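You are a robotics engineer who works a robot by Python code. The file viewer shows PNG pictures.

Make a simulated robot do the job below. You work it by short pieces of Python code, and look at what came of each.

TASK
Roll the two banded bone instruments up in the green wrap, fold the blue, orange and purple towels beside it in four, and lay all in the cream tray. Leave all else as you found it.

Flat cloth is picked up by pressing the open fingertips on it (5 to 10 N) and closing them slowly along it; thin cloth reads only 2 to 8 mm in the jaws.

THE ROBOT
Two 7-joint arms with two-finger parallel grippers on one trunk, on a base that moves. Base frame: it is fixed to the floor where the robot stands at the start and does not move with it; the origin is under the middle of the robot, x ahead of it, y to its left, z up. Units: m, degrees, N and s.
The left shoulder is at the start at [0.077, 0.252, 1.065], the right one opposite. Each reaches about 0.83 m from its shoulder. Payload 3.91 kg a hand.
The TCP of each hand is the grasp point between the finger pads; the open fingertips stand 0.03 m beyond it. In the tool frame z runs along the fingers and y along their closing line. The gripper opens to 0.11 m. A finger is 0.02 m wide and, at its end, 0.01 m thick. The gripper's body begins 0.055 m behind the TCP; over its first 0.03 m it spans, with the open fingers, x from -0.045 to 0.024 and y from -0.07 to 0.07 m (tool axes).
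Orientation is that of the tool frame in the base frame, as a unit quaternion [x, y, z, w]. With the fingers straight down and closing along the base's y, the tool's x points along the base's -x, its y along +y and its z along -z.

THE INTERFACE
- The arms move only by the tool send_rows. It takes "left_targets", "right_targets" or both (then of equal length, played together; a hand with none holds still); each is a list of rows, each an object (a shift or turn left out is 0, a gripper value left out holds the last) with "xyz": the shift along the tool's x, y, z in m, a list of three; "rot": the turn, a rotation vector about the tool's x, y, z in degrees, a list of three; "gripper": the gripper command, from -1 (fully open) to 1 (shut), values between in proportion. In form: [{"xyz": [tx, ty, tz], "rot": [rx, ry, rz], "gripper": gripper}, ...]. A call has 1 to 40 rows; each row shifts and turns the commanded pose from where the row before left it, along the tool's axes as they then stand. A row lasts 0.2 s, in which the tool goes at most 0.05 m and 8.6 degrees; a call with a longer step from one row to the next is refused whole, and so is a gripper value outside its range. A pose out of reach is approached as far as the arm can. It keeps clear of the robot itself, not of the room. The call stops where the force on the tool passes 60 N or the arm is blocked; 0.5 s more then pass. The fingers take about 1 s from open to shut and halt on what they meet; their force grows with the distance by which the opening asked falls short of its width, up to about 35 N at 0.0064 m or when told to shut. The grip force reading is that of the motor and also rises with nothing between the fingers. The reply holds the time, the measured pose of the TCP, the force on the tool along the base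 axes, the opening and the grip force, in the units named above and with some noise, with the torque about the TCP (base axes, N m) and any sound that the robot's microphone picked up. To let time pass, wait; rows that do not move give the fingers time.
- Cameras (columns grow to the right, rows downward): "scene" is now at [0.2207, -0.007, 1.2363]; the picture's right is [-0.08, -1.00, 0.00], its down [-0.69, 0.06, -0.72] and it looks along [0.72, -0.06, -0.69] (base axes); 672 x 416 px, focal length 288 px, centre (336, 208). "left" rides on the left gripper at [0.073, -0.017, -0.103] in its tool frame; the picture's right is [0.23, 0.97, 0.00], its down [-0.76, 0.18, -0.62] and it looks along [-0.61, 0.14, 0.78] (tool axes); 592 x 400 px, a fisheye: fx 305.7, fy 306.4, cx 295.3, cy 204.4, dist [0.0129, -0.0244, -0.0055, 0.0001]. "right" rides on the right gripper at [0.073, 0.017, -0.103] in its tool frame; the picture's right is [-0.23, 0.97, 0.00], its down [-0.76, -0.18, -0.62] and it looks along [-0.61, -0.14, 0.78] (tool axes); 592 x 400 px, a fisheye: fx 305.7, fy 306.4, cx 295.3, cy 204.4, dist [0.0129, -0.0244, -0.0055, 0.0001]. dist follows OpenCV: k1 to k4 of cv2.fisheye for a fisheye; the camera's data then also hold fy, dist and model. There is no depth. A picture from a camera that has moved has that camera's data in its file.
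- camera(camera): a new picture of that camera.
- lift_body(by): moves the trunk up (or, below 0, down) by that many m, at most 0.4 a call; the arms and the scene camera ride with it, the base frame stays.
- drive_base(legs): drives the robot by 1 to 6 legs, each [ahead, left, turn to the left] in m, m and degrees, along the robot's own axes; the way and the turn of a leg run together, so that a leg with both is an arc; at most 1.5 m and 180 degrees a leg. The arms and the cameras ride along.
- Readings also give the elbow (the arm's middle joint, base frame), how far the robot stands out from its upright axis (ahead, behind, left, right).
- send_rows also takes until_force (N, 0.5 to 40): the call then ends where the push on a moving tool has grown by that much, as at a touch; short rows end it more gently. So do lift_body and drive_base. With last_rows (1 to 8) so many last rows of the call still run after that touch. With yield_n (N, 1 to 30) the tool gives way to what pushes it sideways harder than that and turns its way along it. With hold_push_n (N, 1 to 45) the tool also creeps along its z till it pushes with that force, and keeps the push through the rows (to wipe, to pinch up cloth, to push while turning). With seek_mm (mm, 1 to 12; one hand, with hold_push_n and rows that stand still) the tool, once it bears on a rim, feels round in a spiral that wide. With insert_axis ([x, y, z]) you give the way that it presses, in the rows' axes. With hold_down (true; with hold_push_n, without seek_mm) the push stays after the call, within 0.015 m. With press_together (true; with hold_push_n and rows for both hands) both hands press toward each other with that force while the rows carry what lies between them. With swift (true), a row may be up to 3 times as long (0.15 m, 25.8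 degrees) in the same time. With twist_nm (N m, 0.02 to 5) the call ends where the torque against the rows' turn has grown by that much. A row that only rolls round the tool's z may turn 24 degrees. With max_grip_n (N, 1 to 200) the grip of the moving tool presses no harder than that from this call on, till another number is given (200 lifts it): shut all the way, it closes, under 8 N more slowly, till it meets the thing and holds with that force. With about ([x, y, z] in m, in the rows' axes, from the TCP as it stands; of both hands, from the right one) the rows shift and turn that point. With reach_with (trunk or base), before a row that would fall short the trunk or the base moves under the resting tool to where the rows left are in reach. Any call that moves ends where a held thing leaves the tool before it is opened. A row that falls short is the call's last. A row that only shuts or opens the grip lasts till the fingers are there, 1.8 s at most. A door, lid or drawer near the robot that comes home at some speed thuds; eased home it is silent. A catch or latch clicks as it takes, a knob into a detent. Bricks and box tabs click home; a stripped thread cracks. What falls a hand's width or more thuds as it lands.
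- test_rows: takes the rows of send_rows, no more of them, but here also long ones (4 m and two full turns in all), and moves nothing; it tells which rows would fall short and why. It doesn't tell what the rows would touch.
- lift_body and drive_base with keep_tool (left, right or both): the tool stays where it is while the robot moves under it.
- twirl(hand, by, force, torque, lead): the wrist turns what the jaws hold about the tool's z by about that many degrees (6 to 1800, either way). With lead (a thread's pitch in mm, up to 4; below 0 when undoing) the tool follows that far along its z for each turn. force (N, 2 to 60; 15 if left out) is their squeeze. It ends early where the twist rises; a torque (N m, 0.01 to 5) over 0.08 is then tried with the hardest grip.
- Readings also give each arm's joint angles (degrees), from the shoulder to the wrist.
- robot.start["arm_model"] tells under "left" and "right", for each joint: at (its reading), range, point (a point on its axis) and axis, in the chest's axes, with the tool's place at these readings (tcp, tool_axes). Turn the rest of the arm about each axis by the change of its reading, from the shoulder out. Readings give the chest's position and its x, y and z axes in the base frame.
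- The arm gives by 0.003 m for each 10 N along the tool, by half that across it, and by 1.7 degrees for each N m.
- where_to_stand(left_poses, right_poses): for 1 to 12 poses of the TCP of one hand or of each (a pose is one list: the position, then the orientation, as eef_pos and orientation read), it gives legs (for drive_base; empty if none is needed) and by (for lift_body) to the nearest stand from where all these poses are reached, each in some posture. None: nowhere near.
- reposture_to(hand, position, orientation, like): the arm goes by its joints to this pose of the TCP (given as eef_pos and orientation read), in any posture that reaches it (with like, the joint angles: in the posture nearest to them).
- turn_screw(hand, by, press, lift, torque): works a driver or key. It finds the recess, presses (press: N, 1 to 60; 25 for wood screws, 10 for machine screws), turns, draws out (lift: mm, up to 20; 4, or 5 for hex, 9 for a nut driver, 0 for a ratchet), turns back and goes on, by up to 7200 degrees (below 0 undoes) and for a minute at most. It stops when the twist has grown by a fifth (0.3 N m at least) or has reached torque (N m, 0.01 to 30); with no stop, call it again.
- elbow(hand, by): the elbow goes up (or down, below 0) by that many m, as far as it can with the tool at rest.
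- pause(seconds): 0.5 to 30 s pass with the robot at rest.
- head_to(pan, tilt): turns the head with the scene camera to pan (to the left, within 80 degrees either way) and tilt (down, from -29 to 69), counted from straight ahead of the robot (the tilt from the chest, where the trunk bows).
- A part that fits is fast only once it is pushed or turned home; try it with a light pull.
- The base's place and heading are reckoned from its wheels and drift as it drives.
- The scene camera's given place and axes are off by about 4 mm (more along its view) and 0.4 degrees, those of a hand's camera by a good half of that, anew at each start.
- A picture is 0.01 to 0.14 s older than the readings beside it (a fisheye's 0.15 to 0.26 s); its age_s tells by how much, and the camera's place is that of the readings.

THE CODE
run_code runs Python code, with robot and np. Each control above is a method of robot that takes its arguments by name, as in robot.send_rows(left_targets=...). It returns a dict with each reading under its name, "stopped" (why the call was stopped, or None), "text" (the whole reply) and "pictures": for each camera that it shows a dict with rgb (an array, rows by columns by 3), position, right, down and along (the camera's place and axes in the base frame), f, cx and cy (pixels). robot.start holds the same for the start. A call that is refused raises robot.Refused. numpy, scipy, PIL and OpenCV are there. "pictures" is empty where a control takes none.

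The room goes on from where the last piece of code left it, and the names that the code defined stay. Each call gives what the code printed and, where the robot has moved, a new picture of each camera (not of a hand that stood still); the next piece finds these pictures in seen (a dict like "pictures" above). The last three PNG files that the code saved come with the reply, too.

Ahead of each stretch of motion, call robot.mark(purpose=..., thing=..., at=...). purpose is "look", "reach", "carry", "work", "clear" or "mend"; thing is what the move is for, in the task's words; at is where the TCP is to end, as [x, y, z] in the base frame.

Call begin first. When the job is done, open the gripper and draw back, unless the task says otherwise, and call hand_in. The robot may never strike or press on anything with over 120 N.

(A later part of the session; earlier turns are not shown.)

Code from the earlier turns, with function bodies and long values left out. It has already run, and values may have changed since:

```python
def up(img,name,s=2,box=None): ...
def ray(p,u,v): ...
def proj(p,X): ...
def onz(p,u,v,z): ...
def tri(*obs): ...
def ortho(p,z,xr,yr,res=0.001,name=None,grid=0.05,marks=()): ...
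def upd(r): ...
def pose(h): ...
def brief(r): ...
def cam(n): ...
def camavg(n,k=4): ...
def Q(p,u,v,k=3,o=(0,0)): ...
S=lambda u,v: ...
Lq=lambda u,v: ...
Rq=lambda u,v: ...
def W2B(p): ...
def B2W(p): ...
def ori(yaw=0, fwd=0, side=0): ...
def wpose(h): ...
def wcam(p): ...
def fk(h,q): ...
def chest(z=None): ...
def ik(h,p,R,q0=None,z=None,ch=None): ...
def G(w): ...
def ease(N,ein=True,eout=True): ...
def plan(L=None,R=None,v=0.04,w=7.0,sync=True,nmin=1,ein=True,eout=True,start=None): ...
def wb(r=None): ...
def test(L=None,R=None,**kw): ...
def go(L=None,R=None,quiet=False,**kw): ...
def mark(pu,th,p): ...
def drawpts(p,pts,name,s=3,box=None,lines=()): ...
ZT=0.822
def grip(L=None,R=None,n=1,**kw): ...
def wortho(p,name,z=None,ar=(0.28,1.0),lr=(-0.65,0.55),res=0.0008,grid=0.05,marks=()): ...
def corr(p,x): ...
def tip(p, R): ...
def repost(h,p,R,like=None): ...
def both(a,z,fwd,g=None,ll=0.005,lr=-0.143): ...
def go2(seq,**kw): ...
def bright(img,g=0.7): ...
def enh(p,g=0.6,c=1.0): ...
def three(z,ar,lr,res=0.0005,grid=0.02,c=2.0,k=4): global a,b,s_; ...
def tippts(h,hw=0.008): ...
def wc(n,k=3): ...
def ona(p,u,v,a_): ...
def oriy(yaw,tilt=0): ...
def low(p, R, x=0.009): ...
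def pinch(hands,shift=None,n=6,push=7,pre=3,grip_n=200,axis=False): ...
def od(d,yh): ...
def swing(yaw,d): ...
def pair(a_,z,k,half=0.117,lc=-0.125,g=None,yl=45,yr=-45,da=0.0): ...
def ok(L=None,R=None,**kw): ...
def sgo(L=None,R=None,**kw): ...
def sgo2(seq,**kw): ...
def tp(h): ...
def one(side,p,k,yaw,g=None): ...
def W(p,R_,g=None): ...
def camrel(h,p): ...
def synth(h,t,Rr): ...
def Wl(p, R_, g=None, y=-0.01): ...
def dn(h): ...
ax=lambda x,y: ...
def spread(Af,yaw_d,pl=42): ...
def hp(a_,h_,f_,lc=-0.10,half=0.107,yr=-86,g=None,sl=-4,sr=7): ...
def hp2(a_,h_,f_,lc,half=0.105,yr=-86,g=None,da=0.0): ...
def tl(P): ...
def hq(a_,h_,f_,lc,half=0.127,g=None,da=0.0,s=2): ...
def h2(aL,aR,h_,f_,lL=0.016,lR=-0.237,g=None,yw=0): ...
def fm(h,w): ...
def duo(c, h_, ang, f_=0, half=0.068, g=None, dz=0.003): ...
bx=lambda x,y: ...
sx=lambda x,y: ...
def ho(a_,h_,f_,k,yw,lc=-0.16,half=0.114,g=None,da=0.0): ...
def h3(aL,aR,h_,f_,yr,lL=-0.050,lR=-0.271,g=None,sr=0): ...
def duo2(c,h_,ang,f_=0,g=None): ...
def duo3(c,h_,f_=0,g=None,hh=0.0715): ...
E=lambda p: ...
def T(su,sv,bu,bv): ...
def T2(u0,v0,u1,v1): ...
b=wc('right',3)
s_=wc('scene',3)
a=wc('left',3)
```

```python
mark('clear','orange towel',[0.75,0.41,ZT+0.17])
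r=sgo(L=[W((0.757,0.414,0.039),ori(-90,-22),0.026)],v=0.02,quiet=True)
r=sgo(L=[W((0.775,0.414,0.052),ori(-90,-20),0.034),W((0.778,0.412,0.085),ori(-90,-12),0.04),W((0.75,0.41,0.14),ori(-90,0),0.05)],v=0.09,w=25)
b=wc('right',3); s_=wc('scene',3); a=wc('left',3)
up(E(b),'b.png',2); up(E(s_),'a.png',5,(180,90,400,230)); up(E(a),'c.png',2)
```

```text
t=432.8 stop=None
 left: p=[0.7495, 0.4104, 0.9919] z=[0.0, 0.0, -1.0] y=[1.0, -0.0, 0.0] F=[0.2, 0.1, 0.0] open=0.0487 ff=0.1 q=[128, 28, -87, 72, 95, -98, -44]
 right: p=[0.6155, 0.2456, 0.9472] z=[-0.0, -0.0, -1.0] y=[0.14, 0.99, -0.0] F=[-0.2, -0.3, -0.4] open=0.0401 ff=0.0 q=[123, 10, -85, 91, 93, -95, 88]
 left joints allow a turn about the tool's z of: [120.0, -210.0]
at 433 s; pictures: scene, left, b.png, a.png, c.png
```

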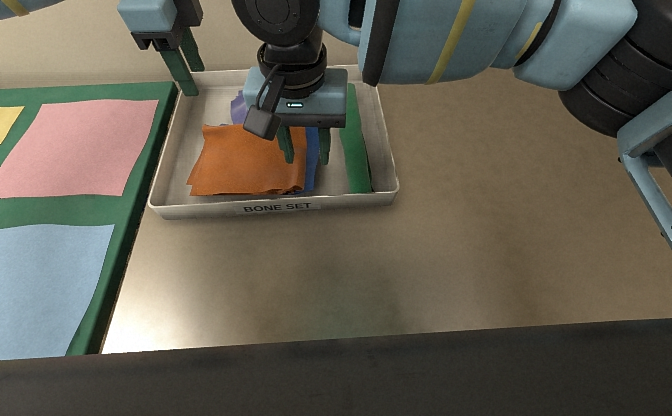

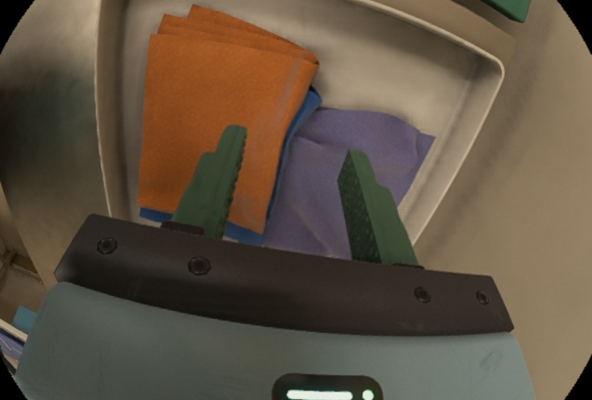

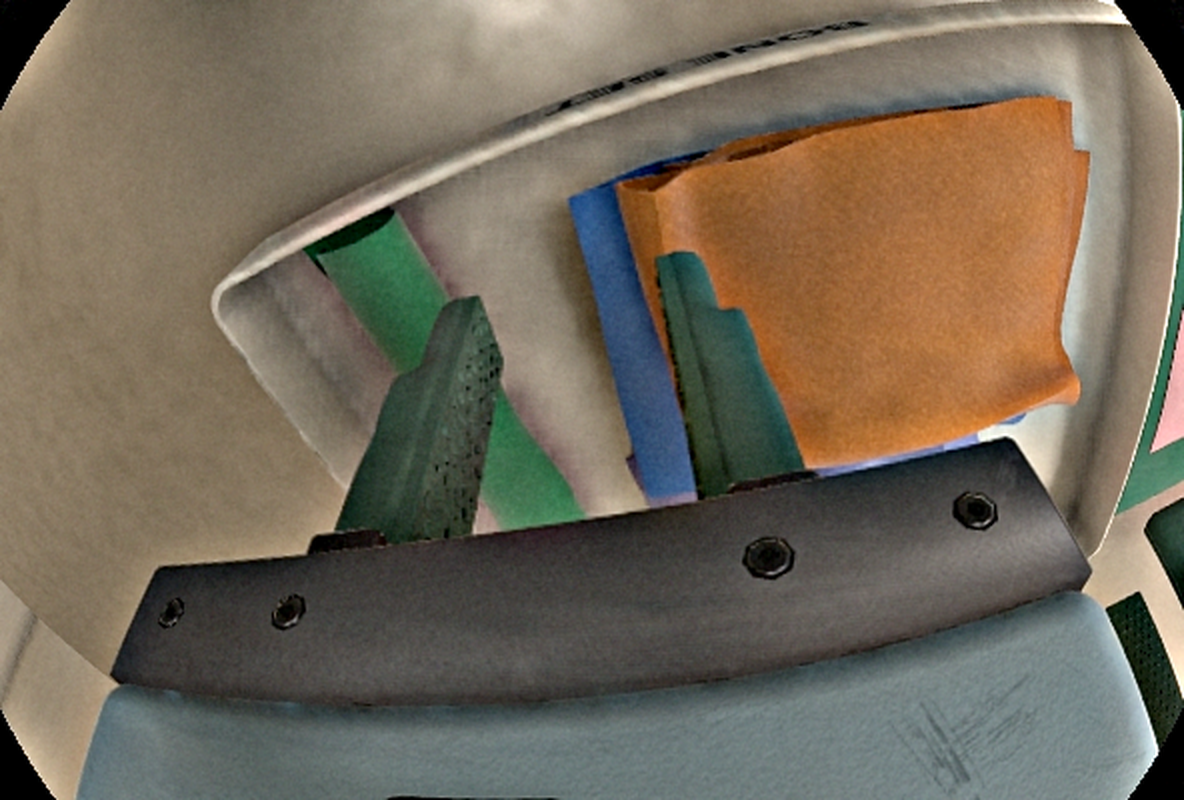

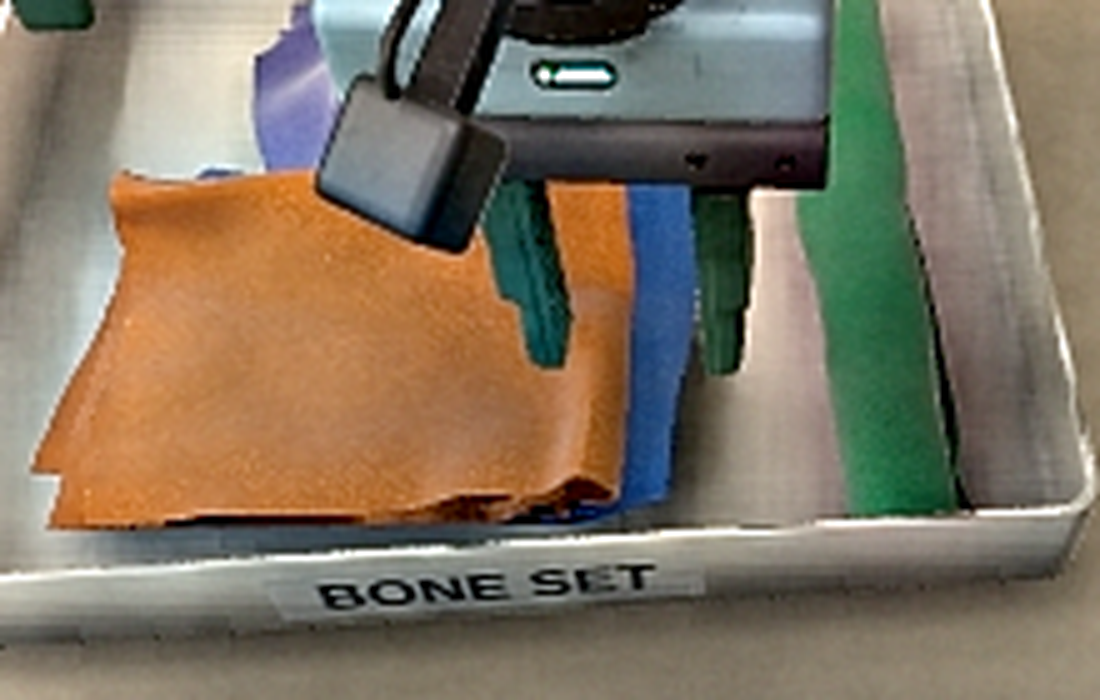

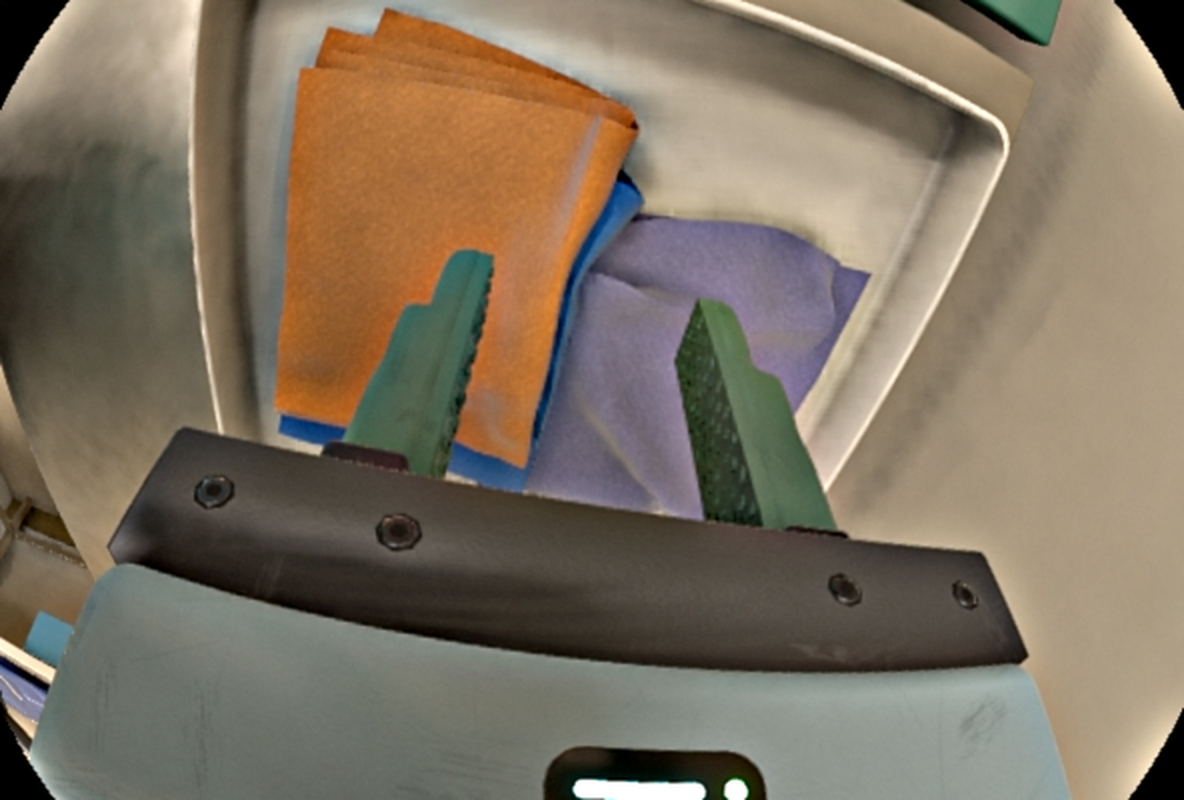

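```python
L=[W((0.66,0.52,0.25),ori(-60,0),0.11)]; R=[W((0.615,0.20,0.15),ori(-4,0),0.07),W((0.60,-0.03,0.24),ori(10,0),0.11)]
print(ok(L,R,v=0.18,w=35))
mark('clear','cream tray',[0.60,-0.03,ZT+0.27])
r=sgo(L=L,R=R,v=0.18,w=35)
s_=wc('scene',5); b=wc('right',3); a=wc('left',3)
up(E(s_),'a.png',4,(135,55,415,235)); up(E(b),'b.png',2); up(E(a),'c.png',2)
```

```text
True
t=435.9 stop=None
 left: p=[0.6602, 0.5193, 1.1019] z=[0.0, 0.0, -1.0] y=[0.87, 0.5, 0.01] F=[0.5, -0.5, 0.0] open=0.1087 ff=0.0 q=[144, 48, -89, 91, 106, -108, -13]
 right: p=[0.6002, -0.0301, 1.0916] z=[-0.0, 0.0, -1.0] y=[-0.18, 0.98, 0.0] F=[0.1, -0.1, -0.2] open=0.108 ff=0.1 q=[144, 50, -86, 104, 110, -107, 46]
 left joints allow a turn about the tool's z of: [160.0, -190.0] | right joints allow a turn about the tool's z of: [130.0, -220.0]
at 436 s; pictures: scene, right, left, a.png, b.png, c.png
```

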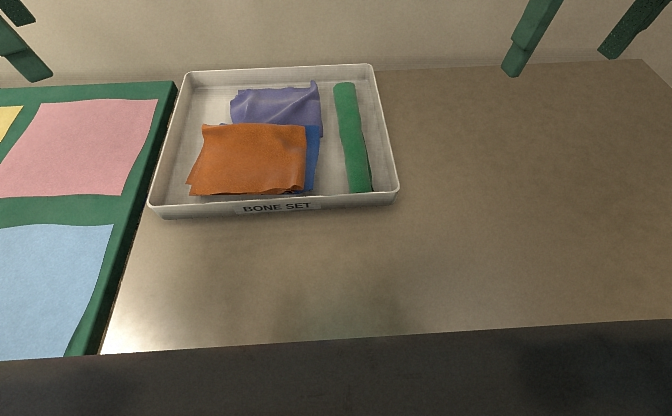

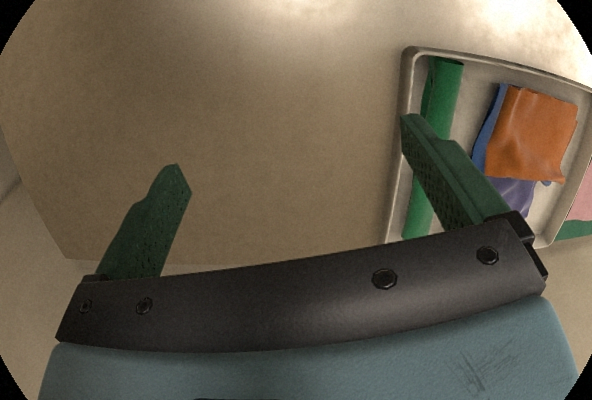

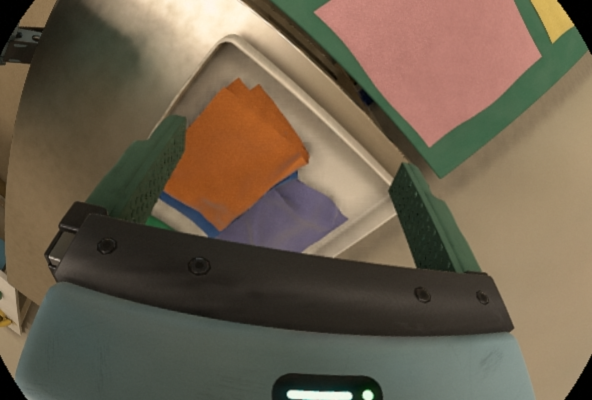

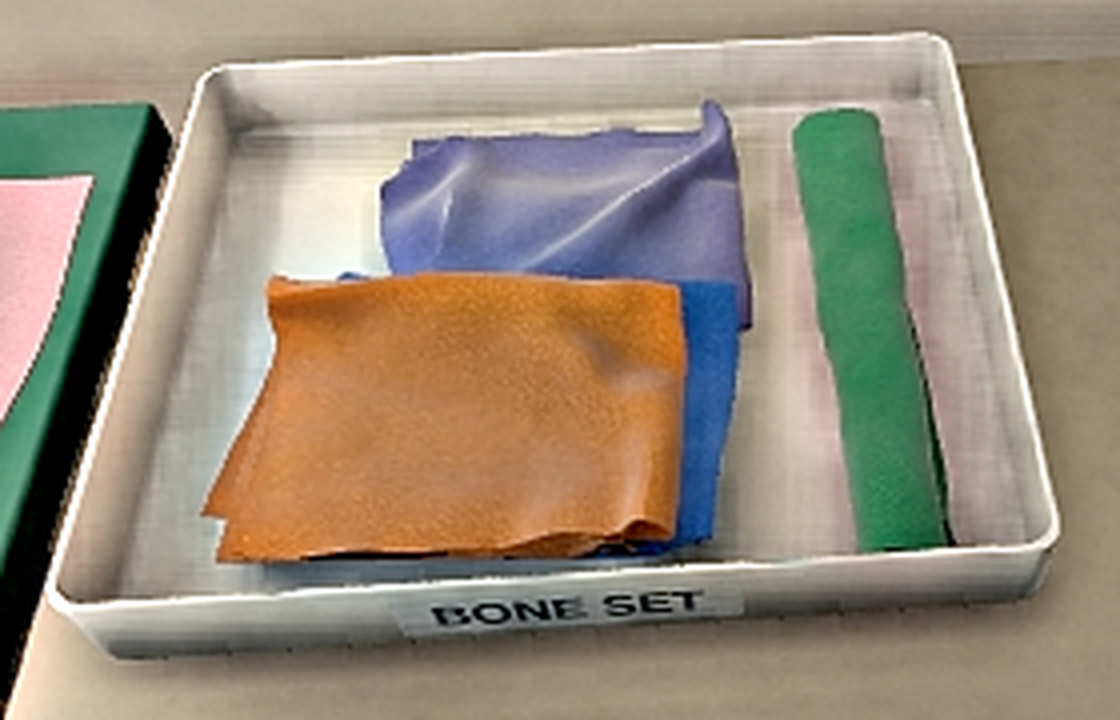

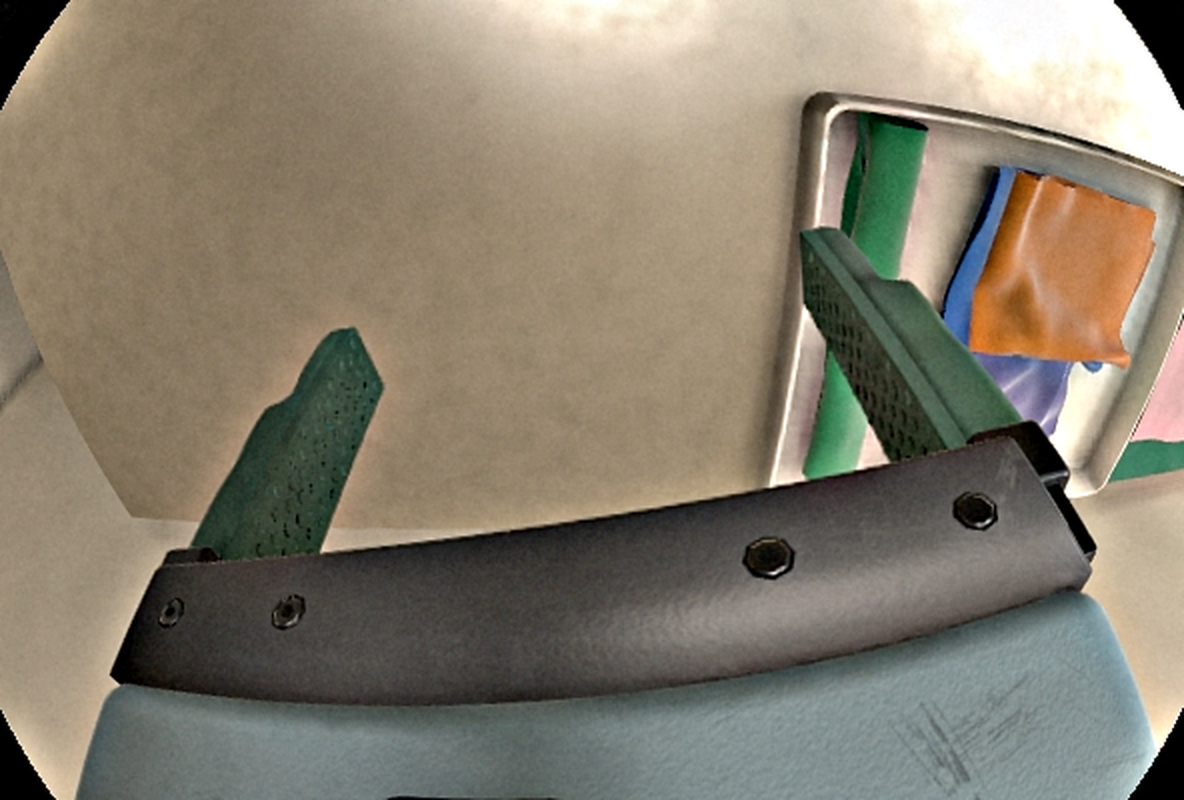

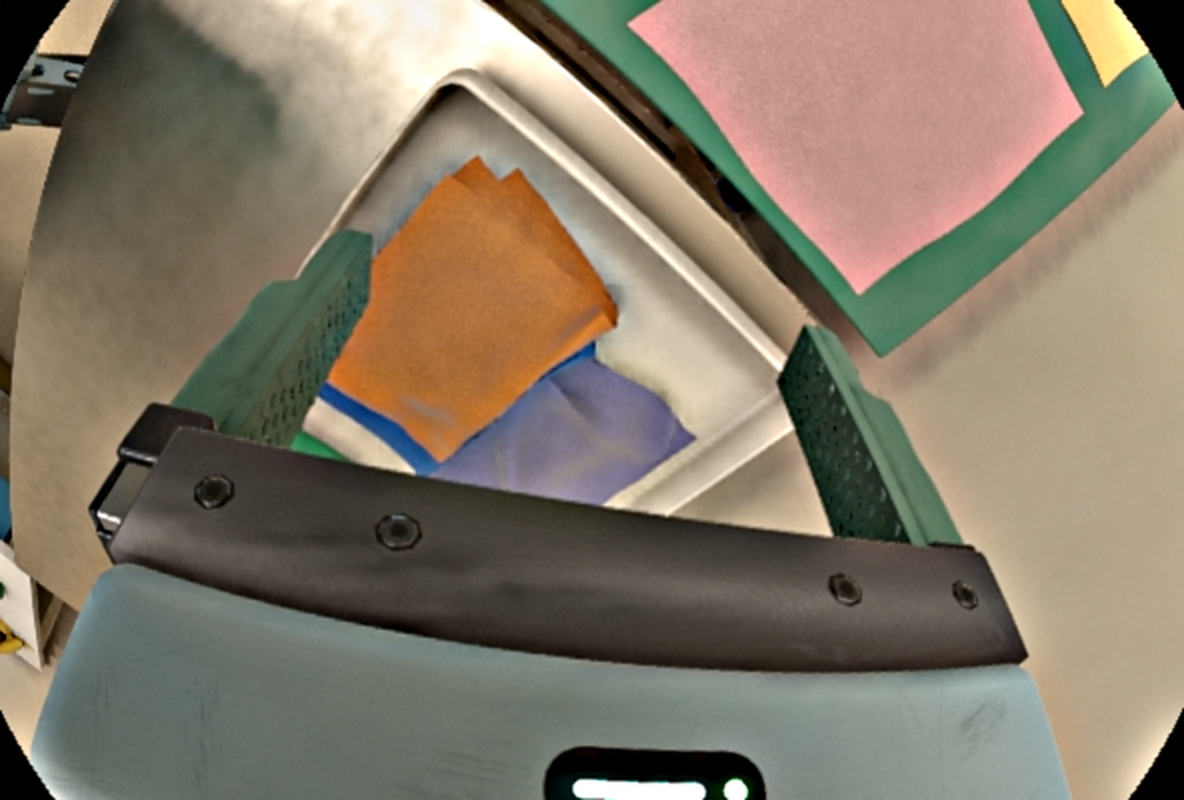

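```python
s0=s_
r=upd(robot.pause(seconds=3))
s_=wc('scene',5); a=wc('left',3); b=wc('right',3)
d=np.abs(s_['rgb'].astype(float)-s0['rgb'].astype(float))[55:235,135:415].mean(2); print('change',d.mean(),np.percentile(d,99.9))
for n,(su,sv),(au,av) in [('bottom corner',(203,515),(520,168)),('2nd corner',(218,561),(477,156)),('spine left',(268,284),(616,322)),('spine right',(681,285),(441,462))]:
    X,e=tri((s_,135+su/4,55+sv/4),(a,au/2,av/2)); X[2]-=ZT; print(n,X,e)
wortho(enh(s_,0.7,2),'a.png',z=ZT+0.015,ar=(0.55,0.95),lr=(0.07,0.51),res=0.0005,grid=0.05)
wortho(enh(a,0.7,2),'c.png',z=ZT+0.012,ar=(0.55,0.95),lr=(0.17,0.51),res=0.0005,grid=0.05)
```

```text
change 1.1985383597883597 21.53366666666746
bottom corner [ 0.6521  0.4649 -0.0025] [0.0004, 0.0004]
2nd corner [ 0.6257  0.4533 -0.0014] [0.0005, 0.0005]
spine left [0.7612 0.4383 0.0323] [0.0013, 0.0013]
spine right [0.7518 0.2442 0.0256] [0.0001, 0.0001]
at 439 s; pictures: scene, a.png, c.png
```

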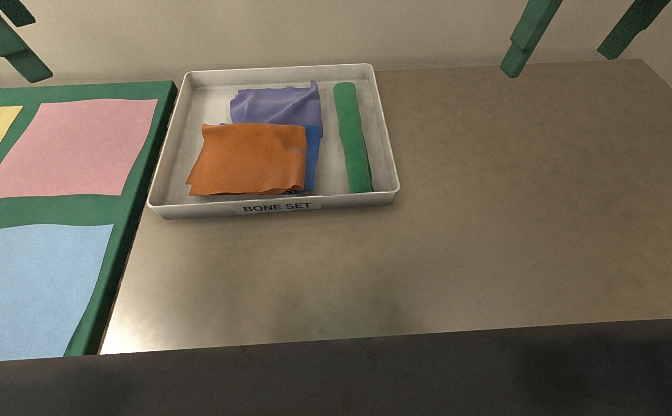

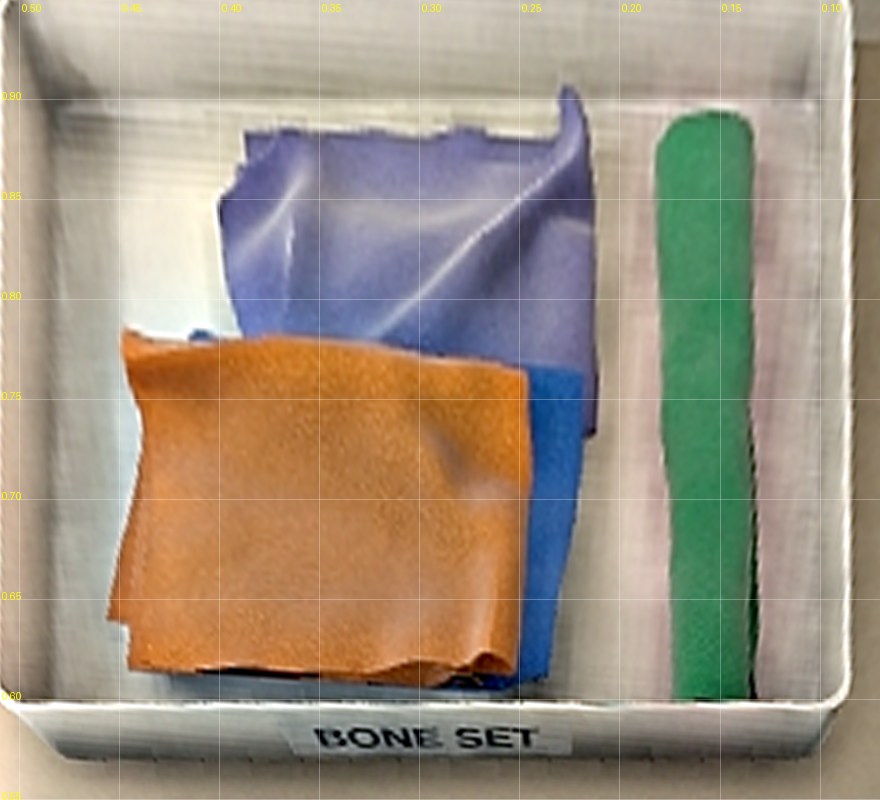

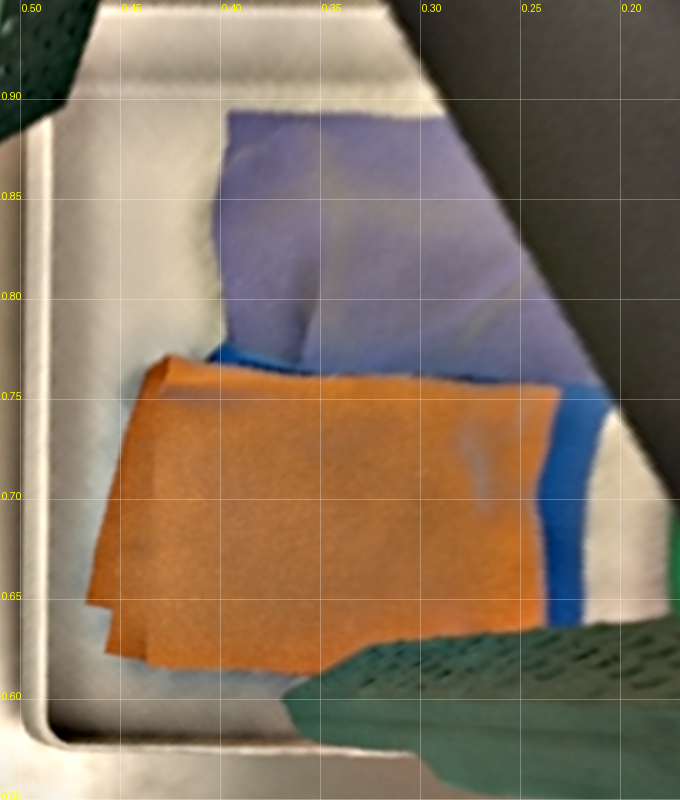

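Request:
hand_in()

```text
Handed in.
```

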